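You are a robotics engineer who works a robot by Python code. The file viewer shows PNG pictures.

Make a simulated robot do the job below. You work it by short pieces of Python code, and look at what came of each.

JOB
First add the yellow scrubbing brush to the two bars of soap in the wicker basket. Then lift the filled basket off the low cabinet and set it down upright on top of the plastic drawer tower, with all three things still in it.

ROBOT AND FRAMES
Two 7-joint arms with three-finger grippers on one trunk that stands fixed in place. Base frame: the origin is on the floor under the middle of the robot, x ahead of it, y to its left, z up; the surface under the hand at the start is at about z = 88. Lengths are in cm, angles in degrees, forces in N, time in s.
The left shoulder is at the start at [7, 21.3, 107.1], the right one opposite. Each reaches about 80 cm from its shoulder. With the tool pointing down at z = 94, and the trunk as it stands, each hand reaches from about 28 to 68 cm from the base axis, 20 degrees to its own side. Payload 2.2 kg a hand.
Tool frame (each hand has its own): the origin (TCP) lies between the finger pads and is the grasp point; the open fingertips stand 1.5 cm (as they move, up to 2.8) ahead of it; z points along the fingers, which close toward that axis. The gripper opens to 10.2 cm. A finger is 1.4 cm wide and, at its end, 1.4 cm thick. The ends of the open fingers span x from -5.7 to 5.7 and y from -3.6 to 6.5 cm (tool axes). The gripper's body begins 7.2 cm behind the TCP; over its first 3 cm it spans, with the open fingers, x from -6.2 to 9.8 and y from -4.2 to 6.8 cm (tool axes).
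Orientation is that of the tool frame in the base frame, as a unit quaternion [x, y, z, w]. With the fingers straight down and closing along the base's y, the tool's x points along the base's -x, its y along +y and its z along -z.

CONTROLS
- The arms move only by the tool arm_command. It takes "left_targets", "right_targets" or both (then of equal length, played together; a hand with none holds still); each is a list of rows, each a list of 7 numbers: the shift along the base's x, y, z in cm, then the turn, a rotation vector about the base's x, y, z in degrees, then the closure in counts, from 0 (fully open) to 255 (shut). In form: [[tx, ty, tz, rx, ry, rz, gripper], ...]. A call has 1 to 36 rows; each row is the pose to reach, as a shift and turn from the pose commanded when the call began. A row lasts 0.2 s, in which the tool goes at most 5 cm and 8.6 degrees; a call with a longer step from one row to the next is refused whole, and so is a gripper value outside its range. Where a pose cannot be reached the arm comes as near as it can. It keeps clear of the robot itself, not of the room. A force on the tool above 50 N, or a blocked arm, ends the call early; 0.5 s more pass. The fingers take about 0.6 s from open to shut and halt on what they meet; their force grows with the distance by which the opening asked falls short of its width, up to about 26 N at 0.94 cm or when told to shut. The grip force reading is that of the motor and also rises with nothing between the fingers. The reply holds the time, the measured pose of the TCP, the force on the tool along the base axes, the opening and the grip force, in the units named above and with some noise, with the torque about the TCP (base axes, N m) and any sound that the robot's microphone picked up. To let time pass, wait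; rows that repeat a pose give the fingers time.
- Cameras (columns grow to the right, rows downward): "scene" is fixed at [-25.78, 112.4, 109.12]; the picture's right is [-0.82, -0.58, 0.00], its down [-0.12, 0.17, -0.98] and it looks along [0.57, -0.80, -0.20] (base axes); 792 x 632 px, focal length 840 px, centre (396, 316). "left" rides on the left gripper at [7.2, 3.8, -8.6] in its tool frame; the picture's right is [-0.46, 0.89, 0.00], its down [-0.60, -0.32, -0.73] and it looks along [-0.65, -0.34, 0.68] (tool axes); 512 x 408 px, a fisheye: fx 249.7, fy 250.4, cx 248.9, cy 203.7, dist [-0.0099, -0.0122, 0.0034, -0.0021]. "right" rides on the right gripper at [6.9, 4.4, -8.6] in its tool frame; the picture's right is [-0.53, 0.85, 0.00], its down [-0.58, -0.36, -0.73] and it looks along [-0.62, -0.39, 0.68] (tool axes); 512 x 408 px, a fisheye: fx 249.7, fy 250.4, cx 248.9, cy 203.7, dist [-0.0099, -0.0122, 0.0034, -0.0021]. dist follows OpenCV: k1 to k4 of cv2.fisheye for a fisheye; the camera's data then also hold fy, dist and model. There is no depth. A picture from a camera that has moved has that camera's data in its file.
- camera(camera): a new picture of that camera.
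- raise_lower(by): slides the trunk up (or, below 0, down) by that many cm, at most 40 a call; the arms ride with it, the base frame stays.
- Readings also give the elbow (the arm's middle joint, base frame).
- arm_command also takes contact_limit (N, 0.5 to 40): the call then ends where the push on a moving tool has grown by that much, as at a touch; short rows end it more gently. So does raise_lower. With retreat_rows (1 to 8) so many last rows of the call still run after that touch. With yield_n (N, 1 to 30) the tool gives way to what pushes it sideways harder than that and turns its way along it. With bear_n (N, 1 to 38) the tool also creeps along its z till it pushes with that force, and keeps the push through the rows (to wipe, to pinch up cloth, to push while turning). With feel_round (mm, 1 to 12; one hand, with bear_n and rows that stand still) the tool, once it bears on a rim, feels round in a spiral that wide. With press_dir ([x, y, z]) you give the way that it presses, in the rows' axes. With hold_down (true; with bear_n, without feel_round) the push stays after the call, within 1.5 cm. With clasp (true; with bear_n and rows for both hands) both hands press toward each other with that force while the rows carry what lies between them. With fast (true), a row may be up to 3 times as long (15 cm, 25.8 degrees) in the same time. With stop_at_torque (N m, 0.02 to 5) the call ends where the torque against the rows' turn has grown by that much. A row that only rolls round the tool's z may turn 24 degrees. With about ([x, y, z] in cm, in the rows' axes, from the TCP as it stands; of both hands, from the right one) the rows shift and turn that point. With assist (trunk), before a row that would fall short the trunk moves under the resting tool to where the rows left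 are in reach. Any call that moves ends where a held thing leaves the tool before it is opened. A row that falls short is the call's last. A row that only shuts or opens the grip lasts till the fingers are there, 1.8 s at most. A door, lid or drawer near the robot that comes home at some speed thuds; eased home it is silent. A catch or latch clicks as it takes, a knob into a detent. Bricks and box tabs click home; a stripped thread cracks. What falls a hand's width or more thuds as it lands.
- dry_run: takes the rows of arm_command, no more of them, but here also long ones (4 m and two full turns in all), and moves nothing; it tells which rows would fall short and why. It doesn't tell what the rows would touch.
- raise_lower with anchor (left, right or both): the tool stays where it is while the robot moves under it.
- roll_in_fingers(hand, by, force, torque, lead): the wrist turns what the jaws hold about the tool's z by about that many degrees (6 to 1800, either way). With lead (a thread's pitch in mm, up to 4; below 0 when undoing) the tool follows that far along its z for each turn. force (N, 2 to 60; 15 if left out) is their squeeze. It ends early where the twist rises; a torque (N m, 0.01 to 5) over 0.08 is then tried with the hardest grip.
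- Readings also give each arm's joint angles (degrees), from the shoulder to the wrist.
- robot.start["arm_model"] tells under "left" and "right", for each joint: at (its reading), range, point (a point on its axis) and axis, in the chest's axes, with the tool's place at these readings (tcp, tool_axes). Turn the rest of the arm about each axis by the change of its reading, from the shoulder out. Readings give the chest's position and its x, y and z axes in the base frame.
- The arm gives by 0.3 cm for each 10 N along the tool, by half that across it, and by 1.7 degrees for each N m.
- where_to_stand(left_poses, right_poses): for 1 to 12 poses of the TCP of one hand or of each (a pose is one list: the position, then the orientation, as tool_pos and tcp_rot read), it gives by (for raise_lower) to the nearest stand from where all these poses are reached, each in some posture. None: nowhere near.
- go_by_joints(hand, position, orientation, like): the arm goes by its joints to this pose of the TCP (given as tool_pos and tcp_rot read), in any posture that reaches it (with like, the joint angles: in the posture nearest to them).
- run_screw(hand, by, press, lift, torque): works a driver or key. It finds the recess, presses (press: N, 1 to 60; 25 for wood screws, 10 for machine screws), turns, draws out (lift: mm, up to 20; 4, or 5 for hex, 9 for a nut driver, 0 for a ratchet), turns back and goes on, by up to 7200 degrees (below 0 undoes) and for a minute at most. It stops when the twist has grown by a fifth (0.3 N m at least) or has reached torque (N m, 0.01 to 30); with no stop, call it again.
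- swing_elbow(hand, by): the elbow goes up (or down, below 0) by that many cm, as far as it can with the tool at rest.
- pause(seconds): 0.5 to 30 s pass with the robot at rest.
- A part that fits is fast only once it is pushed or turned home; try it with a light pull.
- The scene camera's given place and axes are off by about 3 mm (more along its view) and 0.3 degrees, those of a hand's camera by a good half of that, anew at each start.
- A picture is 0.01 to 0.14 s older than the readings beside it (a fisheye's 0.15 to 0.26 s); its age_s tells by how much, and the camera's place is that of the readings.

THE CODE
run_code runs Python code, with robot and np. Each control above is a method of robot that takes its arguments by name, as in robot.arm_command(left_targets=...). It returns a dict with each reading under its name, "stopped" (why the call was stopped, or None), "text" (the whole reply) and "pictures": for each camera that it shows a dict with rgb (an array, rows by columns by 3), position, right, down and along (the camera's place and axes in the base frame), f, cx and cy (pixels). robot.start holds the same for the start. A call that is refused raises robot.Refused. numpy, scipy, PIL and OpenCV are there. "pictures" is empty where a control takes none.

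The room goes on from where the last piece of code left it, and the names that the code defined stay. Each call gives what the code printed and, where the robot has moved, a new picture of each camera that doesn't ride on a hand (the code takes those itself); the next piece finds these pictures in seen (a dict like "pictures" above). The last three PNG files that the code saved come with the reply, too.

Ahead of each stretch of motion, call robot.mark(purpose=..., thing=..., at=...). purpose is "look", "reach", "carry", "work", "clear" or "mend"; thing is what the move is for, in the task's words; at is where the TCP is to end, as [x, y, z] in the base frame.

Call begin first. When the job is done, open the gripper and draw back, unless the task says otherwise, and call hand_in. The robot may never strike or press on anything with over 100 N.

Request:
begin()

```text
The code runs in /workdir/runs/start0.
t: 0.0
left_tool_pos: [42.09, 38.61, 117.84]
left_tcp_rot: [-0.001, 1.0, -0.001, 0.0]
left_force: [0.2, -0.2, 0.2]
left_ft_torque: [0.04, -0.02, 0.01]
left_gripper_width: 9.98
left_grasp_force: 0.0
left_joint angles: [-17.9, 136.7, 33.6, 71.1, 131.0, -108.9, 9.7]
left_elbow: [16.42, 41.26, 128.27]
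right_tool_pos: [46.38, -11.03, 121.12]
right_tcp_rot: [0.0, 1.0, 0.001, 0.001]
right_force: [-0.5, 0.6, -0.2]
right_ft_torque: [0.0, -0.02, 0.0]
right_gripper_width: 9.97
right_grasp_force: 0.0
right_joint angles: [137.9, 15.3, -103.3, 56.3, -50.4, 115.2, -135.3]
right_elbow: [27.51, -26.6, 128.9]
trunk travel left (down, up): [-60.9, 33.1]
chest position: [0.02, 0.12, 107.09]
chest axes: [[1.0, -0.0002, 0.0], [0.0002, 1.0, 0.0], [0.0, 0.0, 1.0]]
at 0 s; pictures: scene
```

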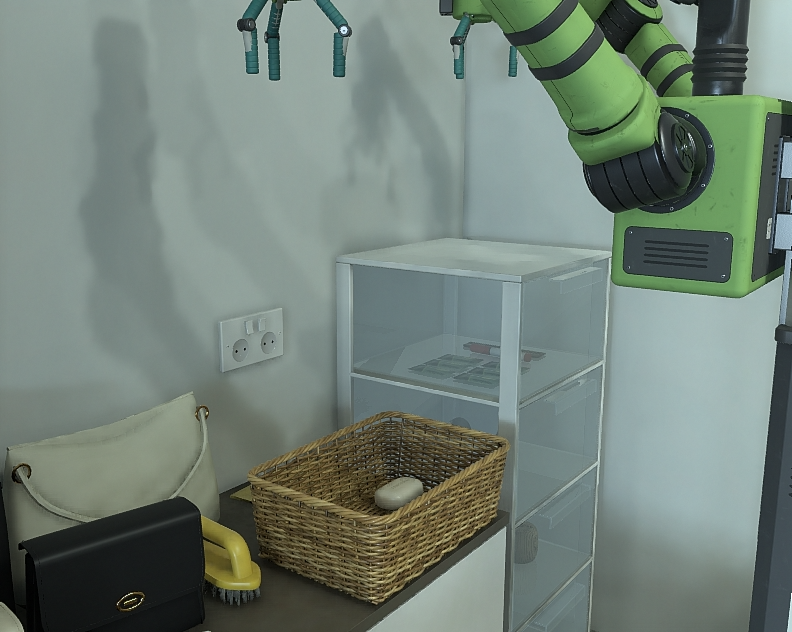

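```python
from PIL import Image
import cv2
print(robot.start.keys())
P={}
for c in ['scene','left','right']:
    r=robot.camera(camera=c)
    p=r['pictures'][c]; P[c]=p
    print(c,{k:v for k,v in p.items() if k!='rgb'})
    im=Image.fromarray(p['rgb']); im=im.resize((im.width*2,im.height*2),Image.LANCZOS); im.save(f'{c}0.png')
print(robot.start['arm_model'])
```

```text
dict_keys(['stopped', 'text', 't', 'left_tool_pos', 'left_tcp_rot', 'left_force', 'left_ft_torque', 'left_gripper_width', 'left_grasp_force', 'left_joint angles', 'left_elbow', 'right_tool_pos', 'right_tcp_rot', 'right_force', 'right_ft_torque', 'right_gripper_width', 'right_grasp_force', 'right_joint angles', 'right_elbow', 'trunk travel left (down, up)', 'chest position', 'chest axes', 'pictures', 'arm_model'])
scene {'position': array([-25.78, 112.4 , 109.12]), 'right': array([-0.8153, -0.5791,  0.    ]), 'down': array([-0.1185,  0.1668, -0.9788]), 'along': array([ 0.5668, -0.798 , -0.2046]), 'f': 839.5, 'cx': 396.0, 'cy': 316.0, 'age_s': 0.061}
left {'position': array([ 34.86,  42.45, 126.4 ]), 'right': array([4.645e-01, 8.856e-01, 8.000e-04]), 'down': array([ 0.604 , -0.3175,  0.731 ]), 'along': array([ 0.6476, -0.3391, -0.6823]), 'f': 249.7, 'cx': 248.9, 'cy': 203.7, 'fy': 250.4, 'dist': array([-0.0099, -0.0122,  0.0034, -0.0021]), 'model': 'fisheye', 'age_s': 0.203}
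right {'position': array([ 39.47,  -6.63, 129.62]), 'right': array([0.5348, 0.8449, 0.0021]), 'down': array([ 0.5746, -0.3654,  0.7323]), 'along': array([ 0.6195, -0.3904, -0.681 ]), 'f': 249.7, 'cx': 248.9, 'cy': 203.7, 'fy': 250.4, 'dist': array([-0.0099, -0.0122,  0.0034, -0.0021]), 'model': 'fisheye', 'age_s': 0.219}
{'left': {'at': [-17.93, 136.71, 33.65, 71.13, 131.03, -108.86, 9.75], 'range': [[-66.0, 170.0], [-23.0, 147.0], [-147.0, 147.0], [2.0, 144.0], [-164.0, 164.0], [-115.0, 115.0], [-172.0, 172.0]], 'point': [[7.0, 14.62, 0.0], [7.0, 21.33, 0.0], [9.03, 27.53, 6.27], [16.37, 40.85, 21.19], [24.44, 41.66, 25.86], [42.1, 38.64, 31.98], [42.1, 38.64, 26.48]], 'axis': [[0.0, -1.0, 0.0], [0.9514, 0.0, -0.3078], [-0.2241, -0.6857, -0.6926], [0.3515, 0.606, -0.7136], [-0.9326, 0.1599, -0.3236], [-0.1689, -0.9856, -0.0002], [-0.0004, -0.0001, 1.0]], 'slides': [False, False, False, False, False, False, False], 'tcp': [42.11, 38.64, 10.63], 'tool_axes': [[-1.0, -0.0005, -0.0004], [-0.0005, 1.0, 0.0001], [0.0004, 0.0001, -1.0]]}, 'right': {'at': [137.95, 15.27, -103.32, 56.33, -50.42, 115.16, -135.26], 'range': [[-66.0, 170.0], [-23.0, 147.0], [-147.0, 147.0], [2.0, 144.0], [-164.0, 164.0], [-115.0, 115.0], [-172.0, 172.0]], 'point': [[7.0, -14.62, 0.0], [7.0, -21.33, 0.0], [12.85, -23.71, 6.48], [27.47, -26.57, 21.71], [34.2, -23.04, 27.17], [46.38, -11.01, 35.25], [46.39, -11.0, 29.75]], 'axis': [[0.0, -1.0, 0.0], [0.7425, 0.0, -0.6698], [0.6462, -0.2633, 0.7163], [-0.682, 0.2222, 0.6968], [0.6434, 0.6353, 0.4271], [-0.7026, 0.7116, -0.0002], [0.0017, 0.0014, -1.0]], 'slides': [False, False, False, False, False, False, False], 'tcp': [46.42, -10.98, 13.9], 'tool_axes': [[-1.0, 0.0018, -0.0017], [0.0018, 1.0, 0.0014], [0.0017, 0.0014, -1.0]]}}
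at 0 s; pictures: scene0.png, left0.png, right0.png
```

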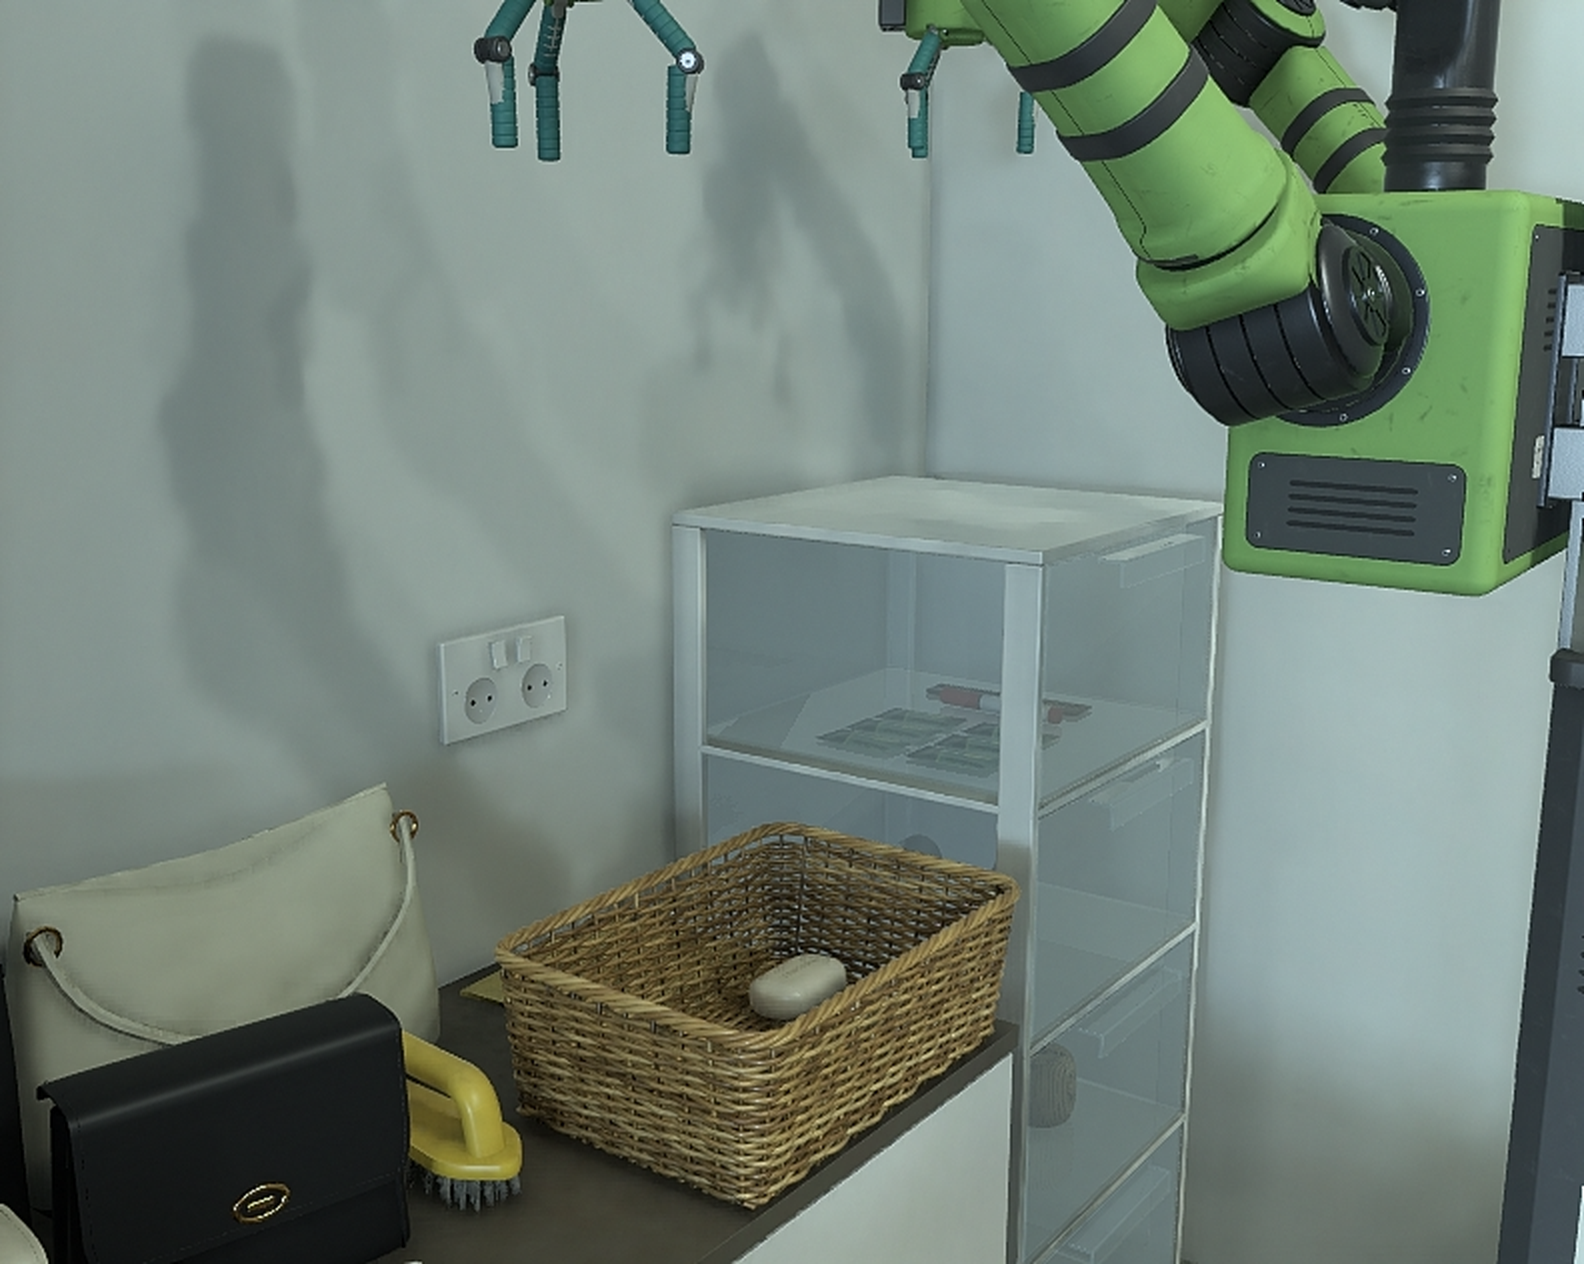

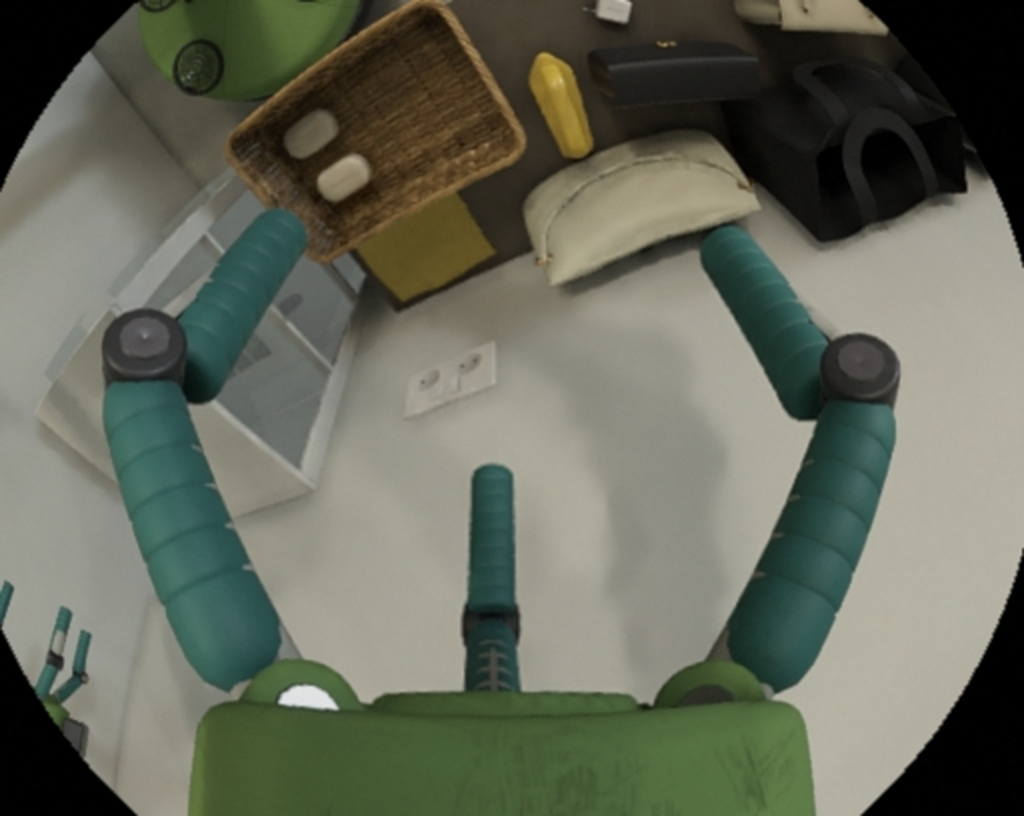

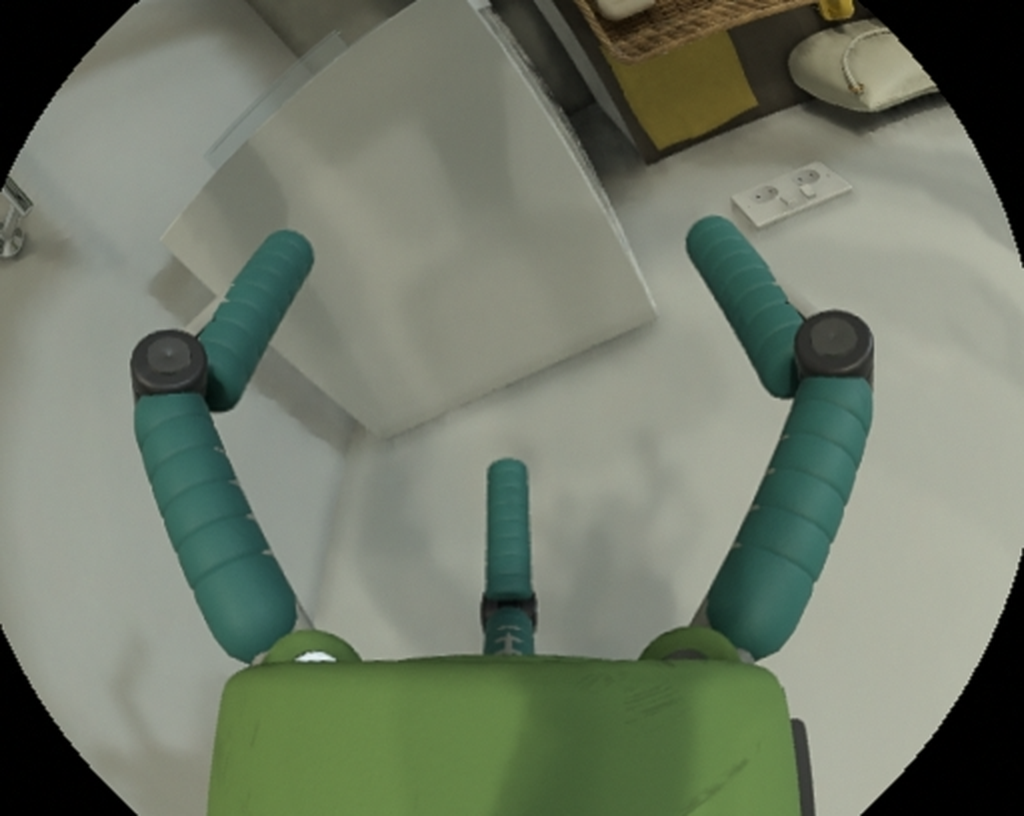

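```python
from scipy.spatial.transform import Rotation as R
from PIL import ImageDraw
def ray(p,u,v):
    if p.get('model')=='fisheye':
        K=np.array([[p['f'],0,p['cx']],[0,p['fy'],p['cy']],[0,0,1.]])
        x=(u-p['cx'])/p['f']; y=(v-p['cy'])/p['fy']
        td=np.hypot(x,y); k=p['dist']; t=td
        for i in range(30):
            t=td/(1+k[0]*t**2+k[1]*t**4+k[2]*t**6+k[3]*t**8)
        d=np.array([np.sin(t)*x/max(td,1e-9),np.sin(t)*y/max(td,1e-9),np.cos(t)])
    else:
        d=np.array([(u-p['cx'])/p['f'],(v-p['cy'])/p['f'],1.])
    w=d[0]*np.array(p['right'])+d[1]*np.array(p['down'])+d[2]*np.array(p['along'])
    return np.array(p['position'],float),w/np.linalg.norm(w)
def proj(p,X):
    X=np.array(X,float)-p['position']
    x,y,z=X@p['right'],X@p['down'],X@p['along']
    if p.get('model')=='fisheye':
        r=np.hypot(x,y); t=np.arctan2(r,z); k=p['dist']
        td=t*(1+k[0]*t**2+k[1]*t**4+k[2]*t**6+k[3]*t**8)
        return np.array([p['cx']+p['f']*td*x/r,p['cy']+p['fy']*td*y/r]).T
    return np.array([p['cx']+p['f']*x/z,p['cy']+p['f']*y/z]).T
def onz(p,u,v,z):
    o,d=ray(p,u,v); return o+d*(z-o[2])/d[2]
def tri(*obs):
    A=np.zeros((3,3));b=np.zeros(3);rs=[]
    for p,u,v in obs:
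        o,d=ray(p,u,v); M=np.eye(3)-np.outer(d,d); A+=M;b+=M@o; rs.append((o,M))
    X=np.linalg.solve(A,b)
    return X.round(2),[round(float(np.linalg.norm(M@(X-o))),2) for o,M in rs]
def crop(p,box,s,name,pts=None,step=10,gain=1.0,lines=None):
    a=np.clip(255*(p['rgb']/255.)**(1/gain),0,255).astype(np.uint8)
    im=Image.fromarray(a).crop(box); im=im.resize((im.width*s,im.height*s),Image.BICUBIC)
    d=ImageDraw.Draw(im)
    for x in range((box[0]//step+1)*step,box[2],step):
        X=(x-box[0]+.5)*s; d.line([X,0,X,6],fill='red'); d.text((X-8,7),str(x),fill='red')
    for y in range((box[1]//step+1)*step,box[3],step):
        Y=(y-box[1]+.5)*s; d.line([0,Y,6,Y],fill='red'); d.text((8,Y-5),str(y),fill='red')
    def tp(q):
        u,v=proj(p,q); return ((u-box[0]+.5)*s,(v-box[1]+.5)*s)
    if pts is not None:
        for q in pts:
            X,Y=tp(q); d.ellipse([X-3,Y-3,X+3,Y+3],outline='magenta')
    if lines is not None:
        for L in lines:
            L=np.array(L,float)
            for a_,b_ in zip(L[:-1],L[1:]):
                d.line([tp(a_+(b_-a_)*t) for t in np.linspace(0,1,12)],fill='cyan')
    im.save(name)
crop(P['left'],(100,0,330,170),6,'a.png',gain=1.3)
crop(P['scene'],(180,390,530,632),4,'b.png',step=20,gain=1.2)
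crop(P['right'],(250,0,480,170),5,'c.png',gain=1.3)
```

```text
at 0 s; pictures: a.png, b.png, c.png
```

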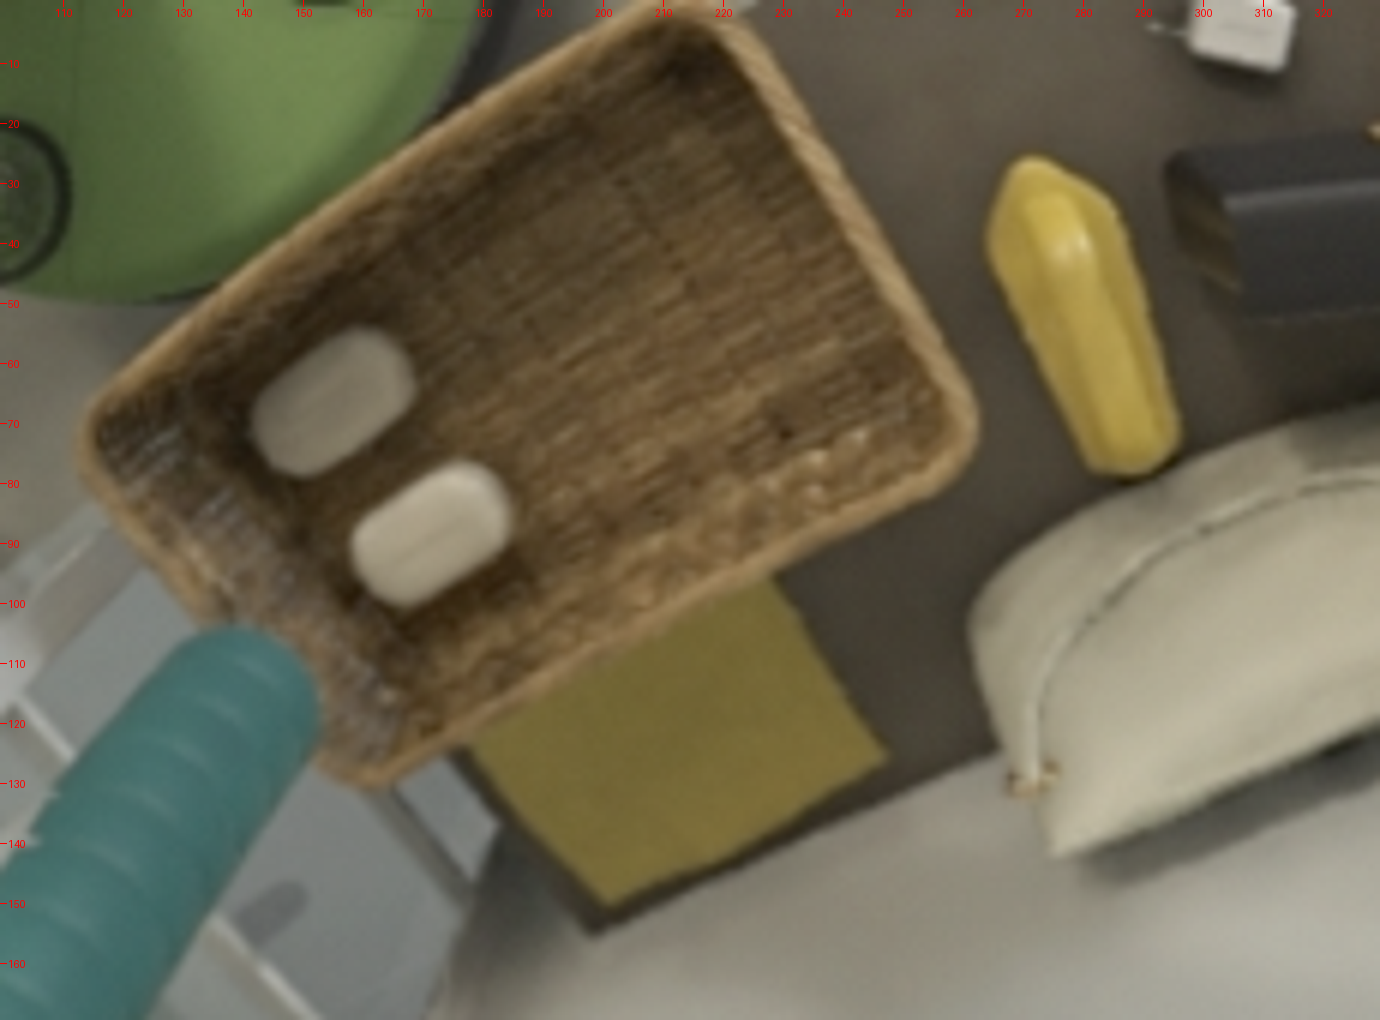

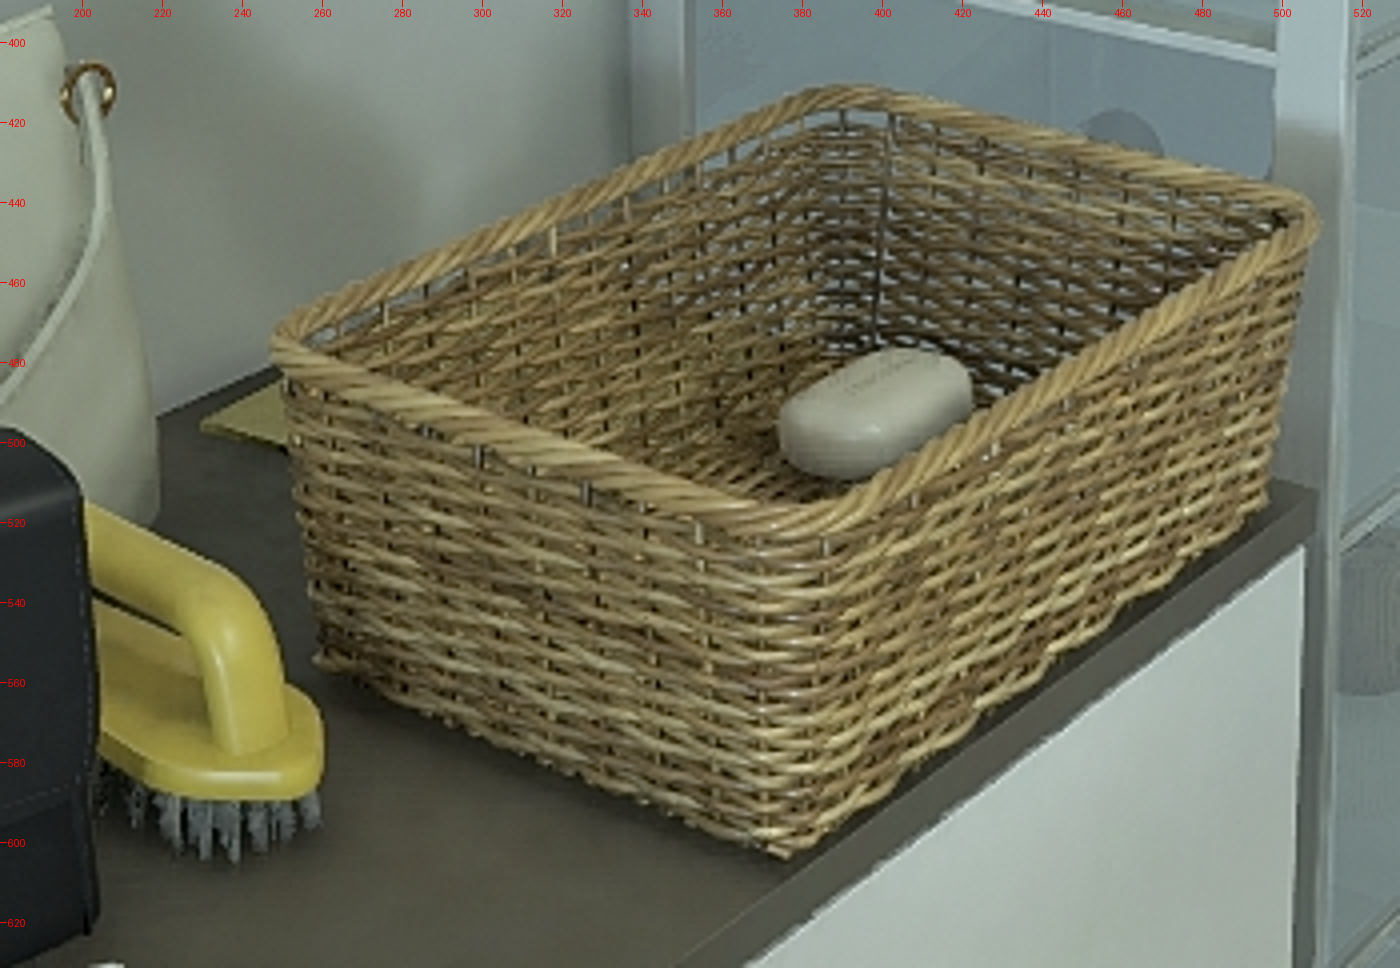

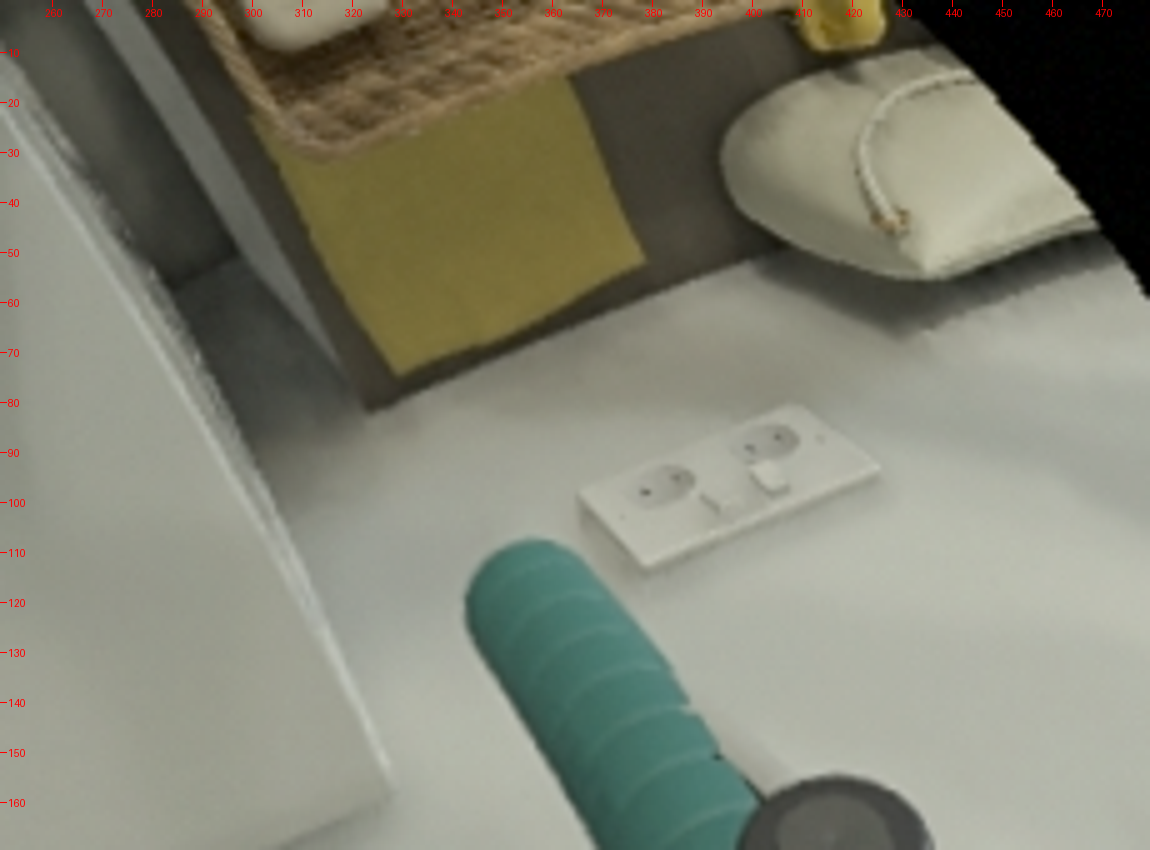

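```python
S,L,Rr=P['scene'],P['left'],P['right']
print('cloth corner',tri((S,229,496),(L,247.5,125.5),(Rr,379,52)))
print('cloth corner2',tri((L,200.5,150.5),(Rr,329.5,74.5)))
print('cab corner',tri((L,198.5,155.5),(Rr,323,82)))
print('soap',tri((S,398,490),(L,171,88.5)))
print('rim far right',tri((S,391,413),(L,160,128.5),(Rr,313,29)))
print('rim near right',tri((S,507,443),(L,114,72)))
print('rim far left',tri((S,250,475),(L,260,72)))
print('rim near left',tri((S,380,519),(L,215,0)))
print('bag tip',tri((S,192,391),(L,275,142),(Rr,435,54)))
print('tower far left',tri((S,336,257),(L,157,244),(Rr,328,159)))
print('tower far right',tri((S,446,238),(Rr,191,219)))
print('tower near right',tri((S,612,251),(Rr,80,120),(L,19,207)))
print('tower near left',tri((S,521,276),(L,54,148)))
```

```text
cloth corner (array([71.79, 22.73, 51.66]), [0.05, 0.31, 0.34])
cloth corner2 (array([72.3 ,  3.14, 52.26]), [0.2, 0.2])
cab corner (array([74.64,  0.21, 50.48]), [0.13, 0.13])
soap (array([46.68,  9.6 , 54.42]), [0.14, 0.14])
rim far right (array([53.34,  3.22, 64.25]), [0.44, 0.22, 0.44])
rim near right (array([31.02,  3.11, 63.71]), [0.05, 0.05])
rim far left (array([52.61, 36.32, 64.55]), [0.02, 0.02])
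rim near left (array([30.88, 35.95, 63.95]), [0.03, 0.03])
bag tip (array([68.91, 32.03, 72.5 ]), [0.21, 0.25, 0.26])
tower far left (array([74.43, -8.84, 87.76]), [0.22, 0.1, 0.29])
tower far right (array([ 74.01, -47.03,  87.79]), [0.25, 0.25])
tower near right (array([ 35.99, -47.88,  87.37]), [0.61, 0.32, 0.49])
tower near left (array([34.49, -6.99, 88.04]), [0.09, 0.09])
at 0 s; pictures: none, as the robot has not moved
```

```python
for n,(u,v) in dict(nl=(521,276),fl=(336,257),fr=(446,238),nr=(612,251)).items(): print(n,onz(S,u,v,88).round(1))
for n,(u,v) in dict(fl=(328,159),fr=(191,219),nr=(80,120),ne=(220,0),le=(235,0),le2=(290,80)).items(): print(n,onz(Rr,u,v,88).round(1))
print('rim (left cam)')
for u,v in [(125,59),(150,39),(175,20),(200,4),(226,11),(240,33),(255,57),(250,82.5),(225,94),(200,106.5),(175,121),(120,85),(130,96)]:
    print((u,v),onz(L,u,v,64).round(1))
print('cab edge',[onz(S,u,v,51.3).round(1) for u,v in [(508,512),(350,628),(420,578)]])
print('basket bottom',[onz(S,u,v,51.5).round(1) for u,v in [(258,555),(375,604),(496,516)]])
print('brush tip',tri((S,243,583),(L,271.5,26)))
print('brush bend',tri((S,238,537),(L,276,40)))
print('brush outline',[onz(L,u,v,55).round(1) for u,v in [(271,25.5),(264,39),(285,33),(281,76),(296,72),(289,79)]])
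print('handle',[onz(L,u,v,60).round(1) for u,v in [(275,36),(280,52),(287,76),(275,54),(285,51)]])
print('black bag',tri((S,183,497),(L,306,50)), tri((S,203,622),(L,295,27)))
print([onz(L,u,v,66).round(1) for u,v in [(306,52),(304,32),(379,47),(379,30)]])
crop(P['left'],(240,0,400,150),7,'a.png',gain=1.6)
crop(P['scene'],(0,380,280,632),5,'b.png',step=20,gain=1.6)
```

```text
nl [34.5 -6.9 88. ]
fl [72.7 -7.1 88. ]
fr [ 72.6 -45.2  88. ]
nr [ 34.3 -45.   88. ]
fl [74.6 -8.7 88. ]
fr [ 74.1 -46.8  88. ]
nr [ 36.1 -46.8  88. ]
ne [ 37.  -10.1  88. ]
le [38.3 -8.3 88. ]
le2 [55.  -8.1 88. ]
rim (left cam)
(125, 59) [30.3  8.5 64. ]
(150, 39) [30.3 17.4 64. ]
(175, 20) [30.  25.4 64. ]
(200, 4) [29.9 32.5 64. ]
(226, 11) [34.7 36.7 64. ]
(240, 33) [41.3 36.8 64. ]
(255, 57) [48.6 37.  64. ]
(250, 82.5) [54.2 32.7 64. ]
(225, 94) [54.  25.4 64. ]
(200, 106.5) [53.8 17.6 64. ]
(175, 121) [53.8  8.8 64. ]
(120, 85) [35.3  2.2 64. ]
(130, 96) [39.8  2.5 64. ]
cab edge [array([31.7,  0.8, 51.3]), array([31.9, 40.8, 51.3]), array([31.6, 26. , 51.3])]
basket bottom [array([53.8, 34.3, 51.5]), array([32.5, 35. , 51.5]), array([32.3,  3.5, 51.5])]
brush tip (array([44.72, 44.91, 54.97]), [0.72, 0.72])
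brush bend (array([47.58, 43.65, 59.87]), [0.05, 0.05])
brush outline [array([44. , 44.4, 55. ]), array([46.8, 40.9, 55. ]), array([47.6, 46.8, 55. ]), array([59.1, 40.3, 55. ]), array([59.8, 44.8, 55. ]), array([61., 42., 55.])]
handle [array([46.4, 43.9, 60. ]), array([51. , 43.1, 60. ]), array([58.1, 41.9, 60. ]), array([51. , 41.7, 60. ]), array([51.3, 44.4, 60. ])]
black bag (array([51.44, 48.93, 66.23]), [0.02, 0.02]) (array([47.49, 50.38, 51.41]), [0.18, 0.18])
[array([52. , 48.8, 66. ]), array([47.1, 50.4, 66. ]), array([56.8, 67.6, 66. ]), array([52.3, 69. , 66. ])]
at 0 s; pictures: a.png, b.png
```

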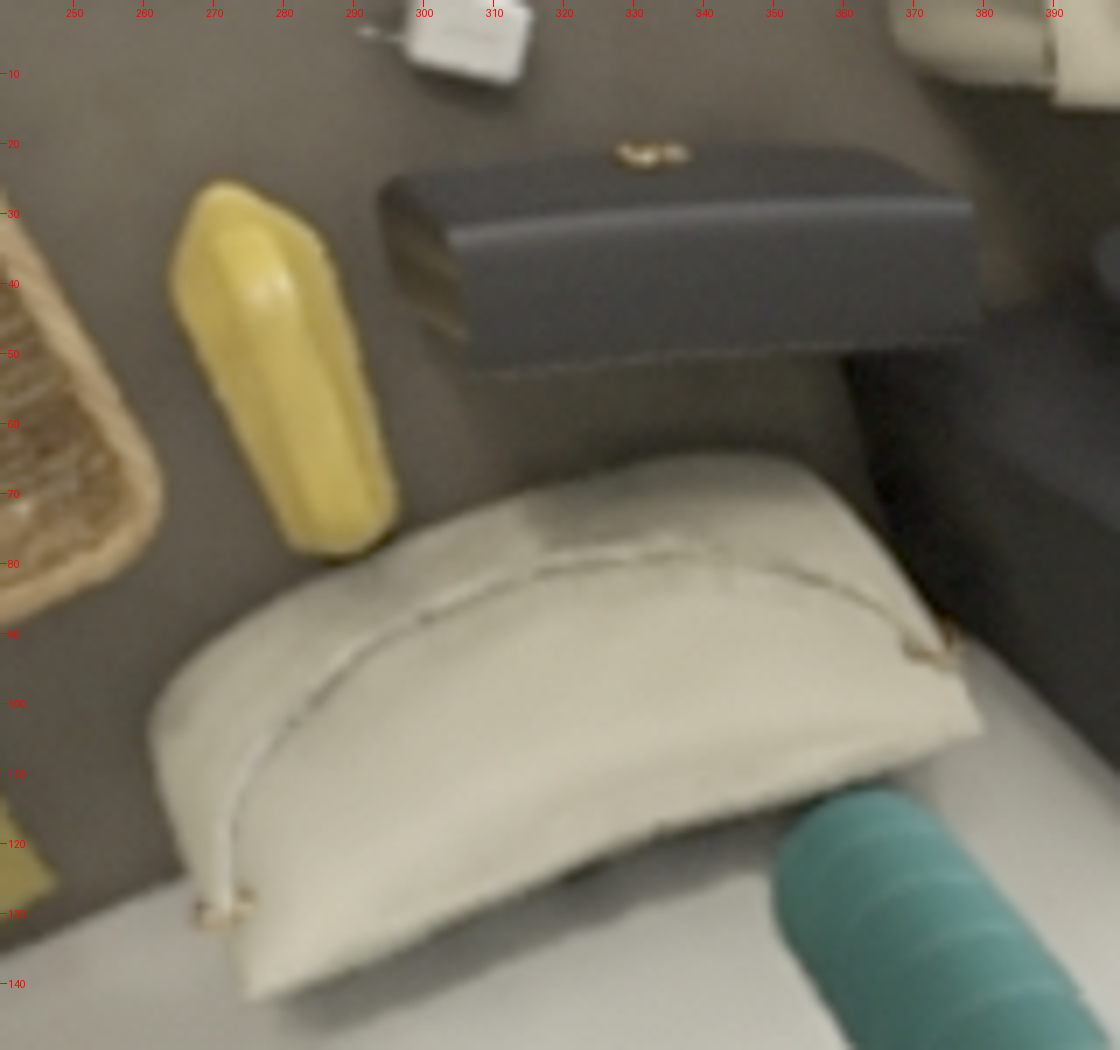

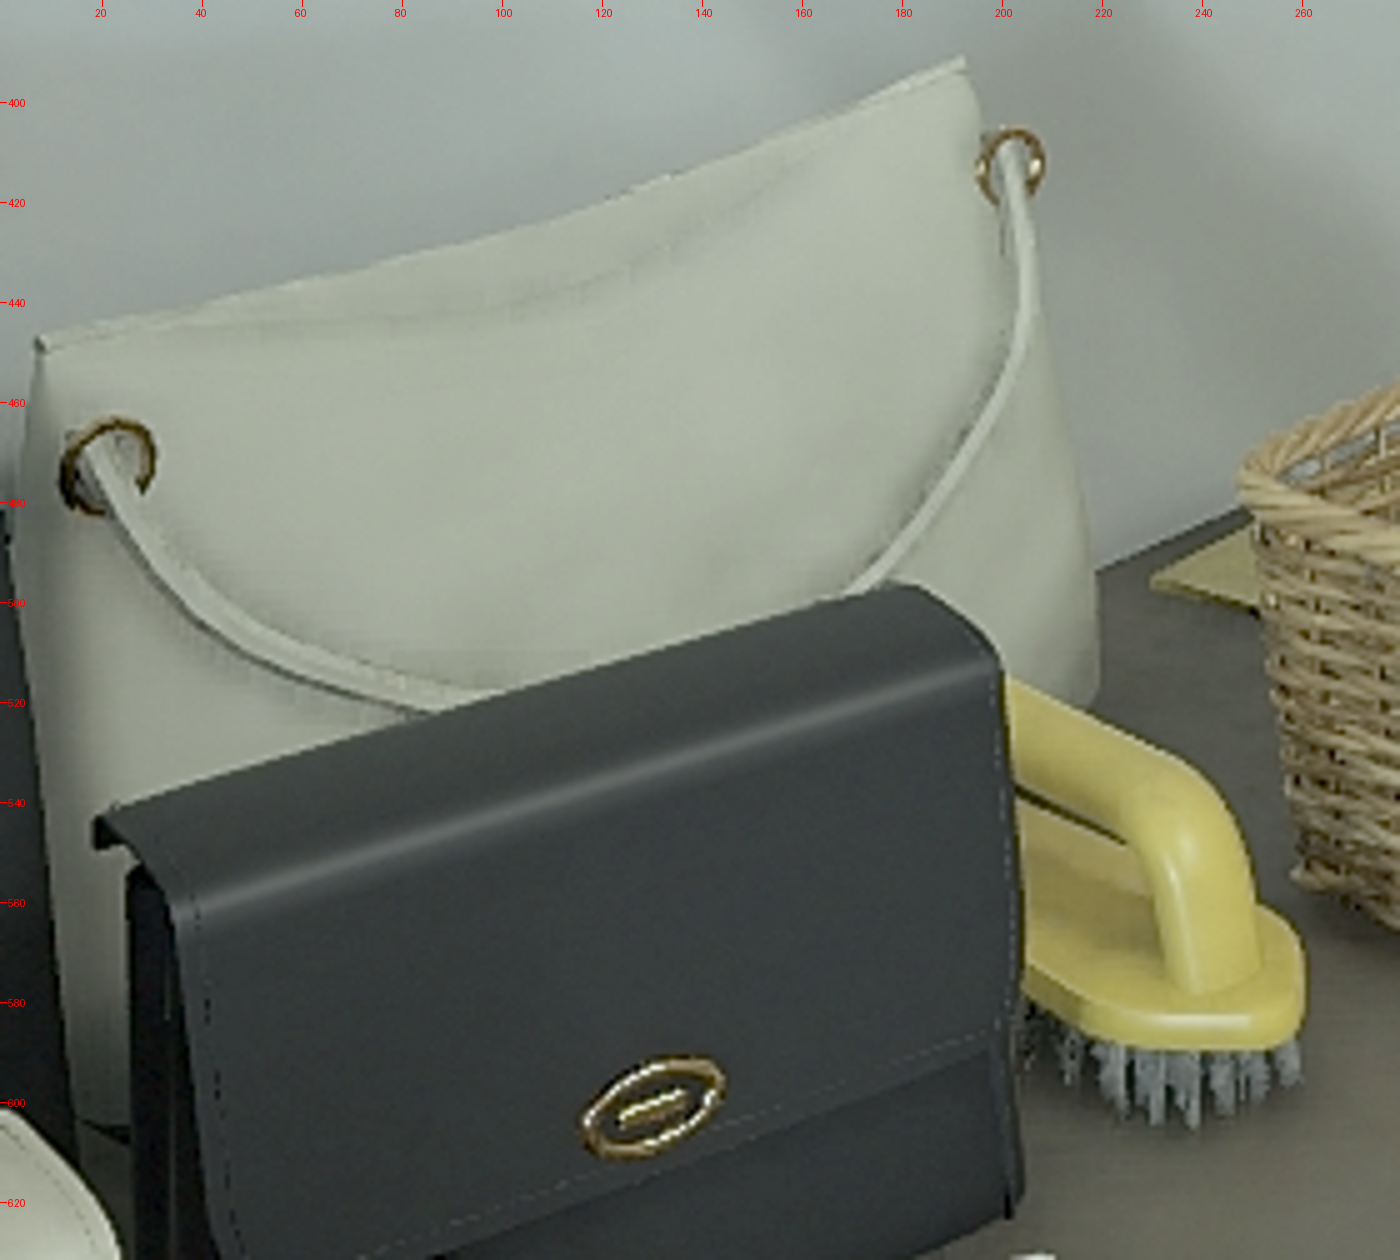

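```python
Q0=R.from_quat([0,1,0,0])
def q(yaw): return list((R.from_euler('z',yaw,degrees=True)*Q0).as_quat())
r=robot.where_to_stand(left_poses=[[52,43.6,58]+q(51),[52,43.6,75]+q(51),[42,25,59]+q(60),[42,37,62]+q(60)],right_poses=[[42,2,62]+q(0),[42,2,100]+q(0)])
print(r['text'])
r=robot.where_to_stand(left_poses=[[42,37,103]+q(60),[53,-10,103]+q(60),[53,-10,98]+q(60)],right_poses=[[42,2,103]+q(0),[53,-45,103]+q(0),[53,-45,98]+q(0)])
print(r['text'])
r=robot.where_to_stand(left_poses=[[52,43.6,58]+q(51),[42,37,62]+q(60),[42,37,103]+q(60),[52,-10,103]+q(60),[52,-10,98]+q(60)],right_poses=[[42,2,62]+q(0),[42,2,103]+q(0),[52,-45,103]+q(0),[52,-45,98]+q(0)])
print(r['text'])
r=robot.dry_run(left_targets=[[10,5,-40,0,0,51,70],[10,5,-60,0,0,51,70]])
print(r)
r=robot.dry_run(right_targets=[[-4,13,-20,0,0,0,70],[-4,13,-59,0,0,0,70]])
print(r)
```

```text
by: -10.0
by: None
by: None
{'stopped': None, 'text': 'left hand would fall short: row 2 (row 2: joint 1, 2 at its end (1 is at the shoulder); short by 17.5 cm and 0.0 degrees; another posture of the arm reaches the last pose; with assist the robot looks for a place from which the rows are in reach)', 'left hand would fall short': 'row 2 (row 2: joint 1, 2 at its end (1 is at the shoulder); short by 17.5 cm and 0.0 degrees; another posture of the arm reaches the last pose; with assist the robot looks for a place from which the rows are in reach)', 'pictures': {}}
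{'stopped': None, 'text': 'every row is in reach', 'every row is in reach': '', 'pictures': {}}
at 0 s; pictures: scene
```

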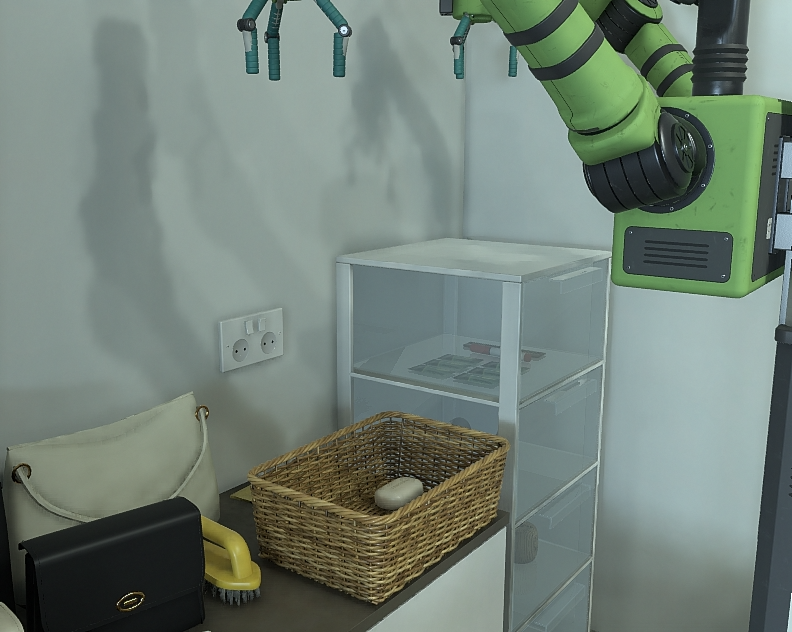

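```python
from scipy.optimize import least_squares
AM=robot.start['arm_model']
def fk(h,qq,cz):
    m=AM[h]; Rm=np.eye(3); t=np.zeros(3); pts=[]
    for i in range(7):
        p=np.array(m['point'][i]); a=np.array(m['axis'][i]); a=a/np.linalg.norm(a)
        pts.append(Rm@p+t)
        Ri=R.from_rotvec(a*np.radians(qq[i]-m['at'][i])).as_matrix()
        t=t+Rm@(p-Ri@p); Rm=Rm@Ri
    c=np.array([0.02,0.12 if False else 0.0,cz+0.1])
    return Rm@np.array(m['tcp'])+t+c, Rm@np.array(m['tool_axes']).T, np.array(pts)+c
def ik(h,pos,quat,cz,q0,w=1e-3,margin=0):
    rg=np.array(AM[h]['range']); Rt=R.from_quat(quat).as_matrix()
    lo,hi=rg[:,0]+margin,rg[:,1]-margin
    q0=np.clip(q0,lo+.01,hi-.01)
    def f(x):
        p,Rm,_=fk(h,x,cz)
        return np.r_[p-pos,30*R.from_matrix(Rm@Rt.T).as_rotvec(),w*(x-q0)]
    s=least_squares(f,q0,bounds=(lo,hi),max_nfev=60)
    return s.x,np.linalg.norm(s.fun[:6])
rng=np.random.default_rng(0)
def sols(h,pos,quat,cz,n=25):
    rg=np.array(AM[h]['range']); out=[]
    for i in range(n):
        x,e=ik(h,np.array(pos,float),quat,cz,rng.uniform(rg[:,0],rg[:,1]),w=1e-4)
        if e<0.1: out.append((x,fk(h,x,cz)[2][3]))
    out.sort(key=lambda a:-a[1][2]); return out
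np.set_printoptions(suppress=True,linewidth=160,precision=2)
for nm,h,pos,qt,cz in [('brush','left',[52,43.6,58],q(51),97),('brush','left',[52,43.6,58],q(51),80),('rimR','right',[42,2,62],q(0),97),('endL','left',[52,-10,98],q(60),115),('endL','left',[50,-10,98],q(60),120)]:
    print(nm,cz)
    for x,e in sols(h,pos,qt,cz,14): print('  ',x.round(0),e.round(1))
```

```text
brush 97
   [  94.    9.  144.   59. -129.  -48.   -0.] [36.6 27.9 96.7]
   [  90.    5.  134.   59. -116.  -53.   -5.] [36.9 26.  95. ]
   [  87.   49. -127.   59.  111.  -56.   55.] [28.3 42.7 94.3]
   [  85.    1.  123.   59. -103.  -60.   -7.] [36.9 24.3 92.9]
   [  52.   50.  -58.   59. -110.   79. -125.] [24.7 43.  85.4]
   [ 67.  -4.  87.  59. -69. -80.  -6.] [34.9 22.3 85.3]
   [ 45.  46. -41.  59.  58. -86.  52.] [24.3 41.8 83. ]
   [  41.   42.  -28.   59. -131.   90. -131.] [24.2 40.4 81. ]
brush 80
   [108.  -3. 121.  73.  62.  69. 172.] [36.2 22.2 88.2]
   [ 110.   57. -125.   72.  106.  -77.   61.] [24.6 45.5 84.9]
   [ 92.  -8.  94.  73.  87.  87. 167.] [37.3 19.8 80.8]
   [  75.   60.  -67.   72. -100.   97. -118.] [24.3 46.  76.5]
   [  70.   58.  -59.   72. -104.  100. -119.] [24.4 45.7 75.3]
   [  56.   50.  -30.   72.   57. -112.   56.] [25.5 43.4 70.5]
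   [  53.   46.  -22.   72.   51. -115.   53.] [25.9 42.3 69.2]
rimR 97
   [  97.    3. -125.   93.  -84.   55.  -95.] [ 37.2 -20.7  99. ]
   [  79.   11. -103.   93.   78.  -76.   84.] [ 36.5 -24.4  90.7]
   [ 66.  12. -87.  93.  66. -89.  80.] [ 34.5 -24.9  84.9]
   [ 61.  12. -80.  93.  61. -94.  77.] [ 33.5 -24.6  82.7]
endL 115
   [ 107.  -13. -115.   50.  -58.   80.  -63.] [ 34.8  11.9 122.5]
   [ 106.  -13. -111.   50.  118.  -82.  118.] [ 35.1  12.1 122. ]
   [ 102.  -12. -104.   50.  110.  -85.  119.] [ 35.5  12.6 120.6]
   [100. -11. -98.  50. -76.  88. -60.] [ 35.7  12.8 119.5]
   [ 99. -11. -97.  50. -77.  89. -60.] [ 35.8  12.8 119.3]
   [ 96. -11. -92.  50.  96. -92. 121.] [ 36.   12.9 118.2]
   [ 94. -11. -88.  50.  92. -94. 121.] [ 36.   12.9 117.4]
   [  86.  -12.  -71.   50. -105.  102.  -60.] [ 35.9  12.3 114.1]
   [  75.  -19.  -46.   50.   44. -114.  113.] [ 34.5   9.7 109.9]
endL 120
   [ 109.  -14. -125.   60.  128.  -69.  120.] [ 34.8  11.9 127.8]
   [  95.   -8. -101.   60.  -79.   83.  -53.] [ 36.4  14.3 122.3]
   [  69.  -14.  -54.   60.   49. -111.  119.] [ 34.3  11.7 111.2]
   [  64.  -18.  -45.   60.   36. -115.  114.] [ 33.2  10.2 109.7]
at 0 s; pictures: none, as the robot has not moved
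```

```python
for x,y in [(53,-10),(52,-10),(50,-10),(49,-9)]:
    print(x,y,robot.where_to_stand(left_poses=[[x,y,103]+q(60),[x,y,98]+q(60)])['text'],
      robot.where_to_stand(right_poses=[[x,y-35,103]+q(0),[x,y-35,98]+q(0)])['text'],
      robot.where_to_stand(left_poses=[[x,y,103]+q(60),[x,y,98]+q(60)],right_poses=[[x,y-35,103]+q(0),[x,y-35,98]+q(0)])['text'])
print(robot.where_to_stand(left_poses=[[42,37,103]+q(60)])['text'],robot.where_to_stand(right_poses=[[42,2,103]+q(0)])['text'])
def dtower(p):
    lo=np.array([35,-47.5,0]);hi=np.array([75,-7.8,88.]); return np.linalg.norm(np.maximum(0,np.maximum(lo-p,p-hi)),axis=-1)
def clear(h,x,cz):
    p,Rm,pts=fk(h,x,cz); t=np.linspace(0,1,30)[:,None]
    return [round(float(dtower(pts[a]+(pts[b]-pts[a])*t).min()),1) for a,b in [(1,3),(3,4),(4,5)]]
def nullsweep(h,pos,qt,cz,x0,j3s):
    out=[];rg=np.array(AM[h]['range']); Rt=R.from_quat(qt).as_matrix(); x0=np.array(x0,float)
    for j3 in j3s:
        def f(x):
            p,Rm,_=fk(h,x,cz); return np.r_[p-pos,30*R.from_matrix(Rm@Rt.T).as_rotvec(),x[2]-j3]
        s=least_squares(f,x0); x0=s.x
        ok=np.all(x0>=rg[:,0]-.1)&np.all(x0<=rg[:,1]+.1)&(np.linalg.norm(s.fun)<.1)
        out.append((x0,ok))
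    return out
for cz in [107,112,117,121]:
    print(cz)
    for x,ok in nullsweep('right',np.array([42,2.2,62]),q(0),cz,[97,3,-125,93,-84,55,-95],[-145,-130,-115,-100,-85,-70,-55,-40,-25]):
        print('  ',ok,x.round(0),fk('right',x,cz)[2][3].round(1),clear('right',x,cz))
```

```text
53 -10 by: None by: 10.0 by: None
52 -10 by: 10.0 by: 10.0 by: 10.0
50 -10 by: 10.0 by: 10.0 by: 10.0
49 -9 by: 10.0 by: 10.0 by: 10.0
by: 0.0 by: 0.0
107
   True [  91.  -10. -145.   79.  -73.   37.  -99.] [ 36.4 -14.4 105.2] [17.2, 10.6, 5.3]
   True [  83.   -1. -130.   79.  -90.   50.  -97.] [ 36.6 -18.5 101.4] [13.4, 7.6, 3.0]
   True [  73.    5. -115.   79. -103.   62.  -99.] [ 35.6 -21.3  97.1] [9.1, 4.3, 0.7]
   True [  63.    8. -100.   79. -115.   73. -103.] [ 33.7 -22.8  92.8] [5.0, 1.0, 0.0]
   True [  52.    9.  -85.   79. -127.   82. -109.] [ 31.1 -23.   88.8] [4.0, 0.0, 0.0]
   True [  42.    6.  -70.   79. -139.   91. -116.] [ 28.  -21.9  85.2] [7.0, 1.4, 0.0]
   True [  32.    1.  -55.   79. -153.   97. -126.] [ 24.5 -19.6  82.4] [10.5, 4.1, 0.3]
   False [  23.   -7.  -40.   79. -170.  101. -139.] [ 20.8 -15.9  80.7] [14.2, 6.9, 2.9]
   False [  16.  -18.  -25.   79. -188.  101. -152.] [ 17.5 -11.   80.6] [17.5, 9.6, 5.6]
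112
   True [  81.  -11. -145.   69.  -77.   37. -102.] [ 35.6 -14.2 105.1] [17.1, 10.4, 5.3]
   True [  74.   -3. -130.   69.  -93.   48. -101.] [ 35.3 -17.6 102. ] [14.0, 8.0, 3.3]
   True [  66.    2. -115.   69. -107.   59. -103.] [ 34.1 -19.9  98.5] [10.6, 5.2, 1.4]
   True [  57.    5. -100.   69. -118.   68. -107.] [ 32.1 -21.2  95.1] [7.6, 2.5, 0.0]
   True [  48.    6.  -85.   69. -130.   76. -113.] [ 29.5 -21.4  91.8] [6.7, 0.2, 0.0]
   True [  38.    4.  -70.   69. -143.   83. -121.] [ 26.6 -20.5  89. ] [8.5, 2.5, 0.0]
   True [  30.   -1.  -55.   69. -156.   88. -129.] [ 23.5 -18.5  86.8] [11.5, 5.0, 1.0]
   False [  22.   -8.  -40.   69. -171.   91. -140.] [ 20.4 -15.4  85.6] [14.6, 7.5, 3.2]
   False [  17.  -17.  -25.   69. -187.   91. -151.] [ 17.7 -11.5  85.5] [17.3, 9.6, 5.4]
117
   True [  70.  -12. -145.   56.  -77.   38. -109.] [ 33.6 -13.5 105. ] [17.0, 10.3, 5.3]
   True [  65.   -6. -130.   56.  -93.   46. -108.] [ 33.1 -16.  102.7] [14.8, 8.4, 3.8]
   True [  58.   -2. -115.   56. -107.   54. -110.] [ 31.9 -17.7 100.2] [12.6, 6.4, 2.3]
   True [  51.    0. -100.   56. -120.   62. -114.] [ 30.2 -18.7  97.7] [10.9, 4.3, 1.0]
   True [  44.    1.  -85.   56. -132.   68. -119.] [ 28.  -18.8  95.4] [10.2, 2.8, 0.0]
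   True [  36.   -1.  -70.   56. -145.   74. -125.] [ 25.6 -18.1  93.4] [10.8, 3.6, 0.2]
   True [  29.   -4.  -55.   56. -158.   78. -133.] [ 23.1 -16.6  91.9] [12.5, 5.6, 1.6]
   False [  24.  -10.  -40.   56. -172.   80. -141.] [ 20.8 -14.4  91. ] [14.5, 7.5, 3.4]
   False [  19.  -17.  -25.   56. -186.   80. -150.] [ 18.9 -11.6  91. ] [16.4, 9.1, 5.1]
121
   True [  60.  -15. -145.   39.  -73.   39. -120.] [ 30.7 -12.2 104.5] [17.1, 10.1, 5.5]
   True [  56.  -11. -130.   39.  -90.   44. -118.] [ 30.2 -13.6 103.2] [15.9, 8.9, 4.5]
   True [  51.   -8. -115.   39. -104.   50. -119.] [ 29.3 -14.7 101.7] [14.8, 7.5, 3.6]
   True [  46.   -6. -100.   39. -118.   56. -122.] [ 28.1 -15.3 100.2] [14.0, 6.2, 2.7]
   True [  41.   -6.  -85.   39. -132.   60. -126.] [ 26.7 -15.4  98.9] [13.7, 5.4, 2.0]
   True [  36.   -7.  -70.   39. -145.   64. -131.] [ 25.2 -14.9  97.7] [13.8, 5.5, 1.7]
   True [  31.  -10.  -55.   39. -158.   67. -136.] [ 23.6 -14.   96.8] [14.4, 6.2, 2.4]
   False [  27.  -13.  -40.   39. -171.   68. -142.] [ 22.2 -12.7  96.3] [15.3, 7.3, 3.6]
   False [  24.  -18.  -25.   39. -185.   68. -148.] [ 21.  -11.1  96.3] [16.3, 8.3, 4.8]
at 0 s; pictures: scene
```

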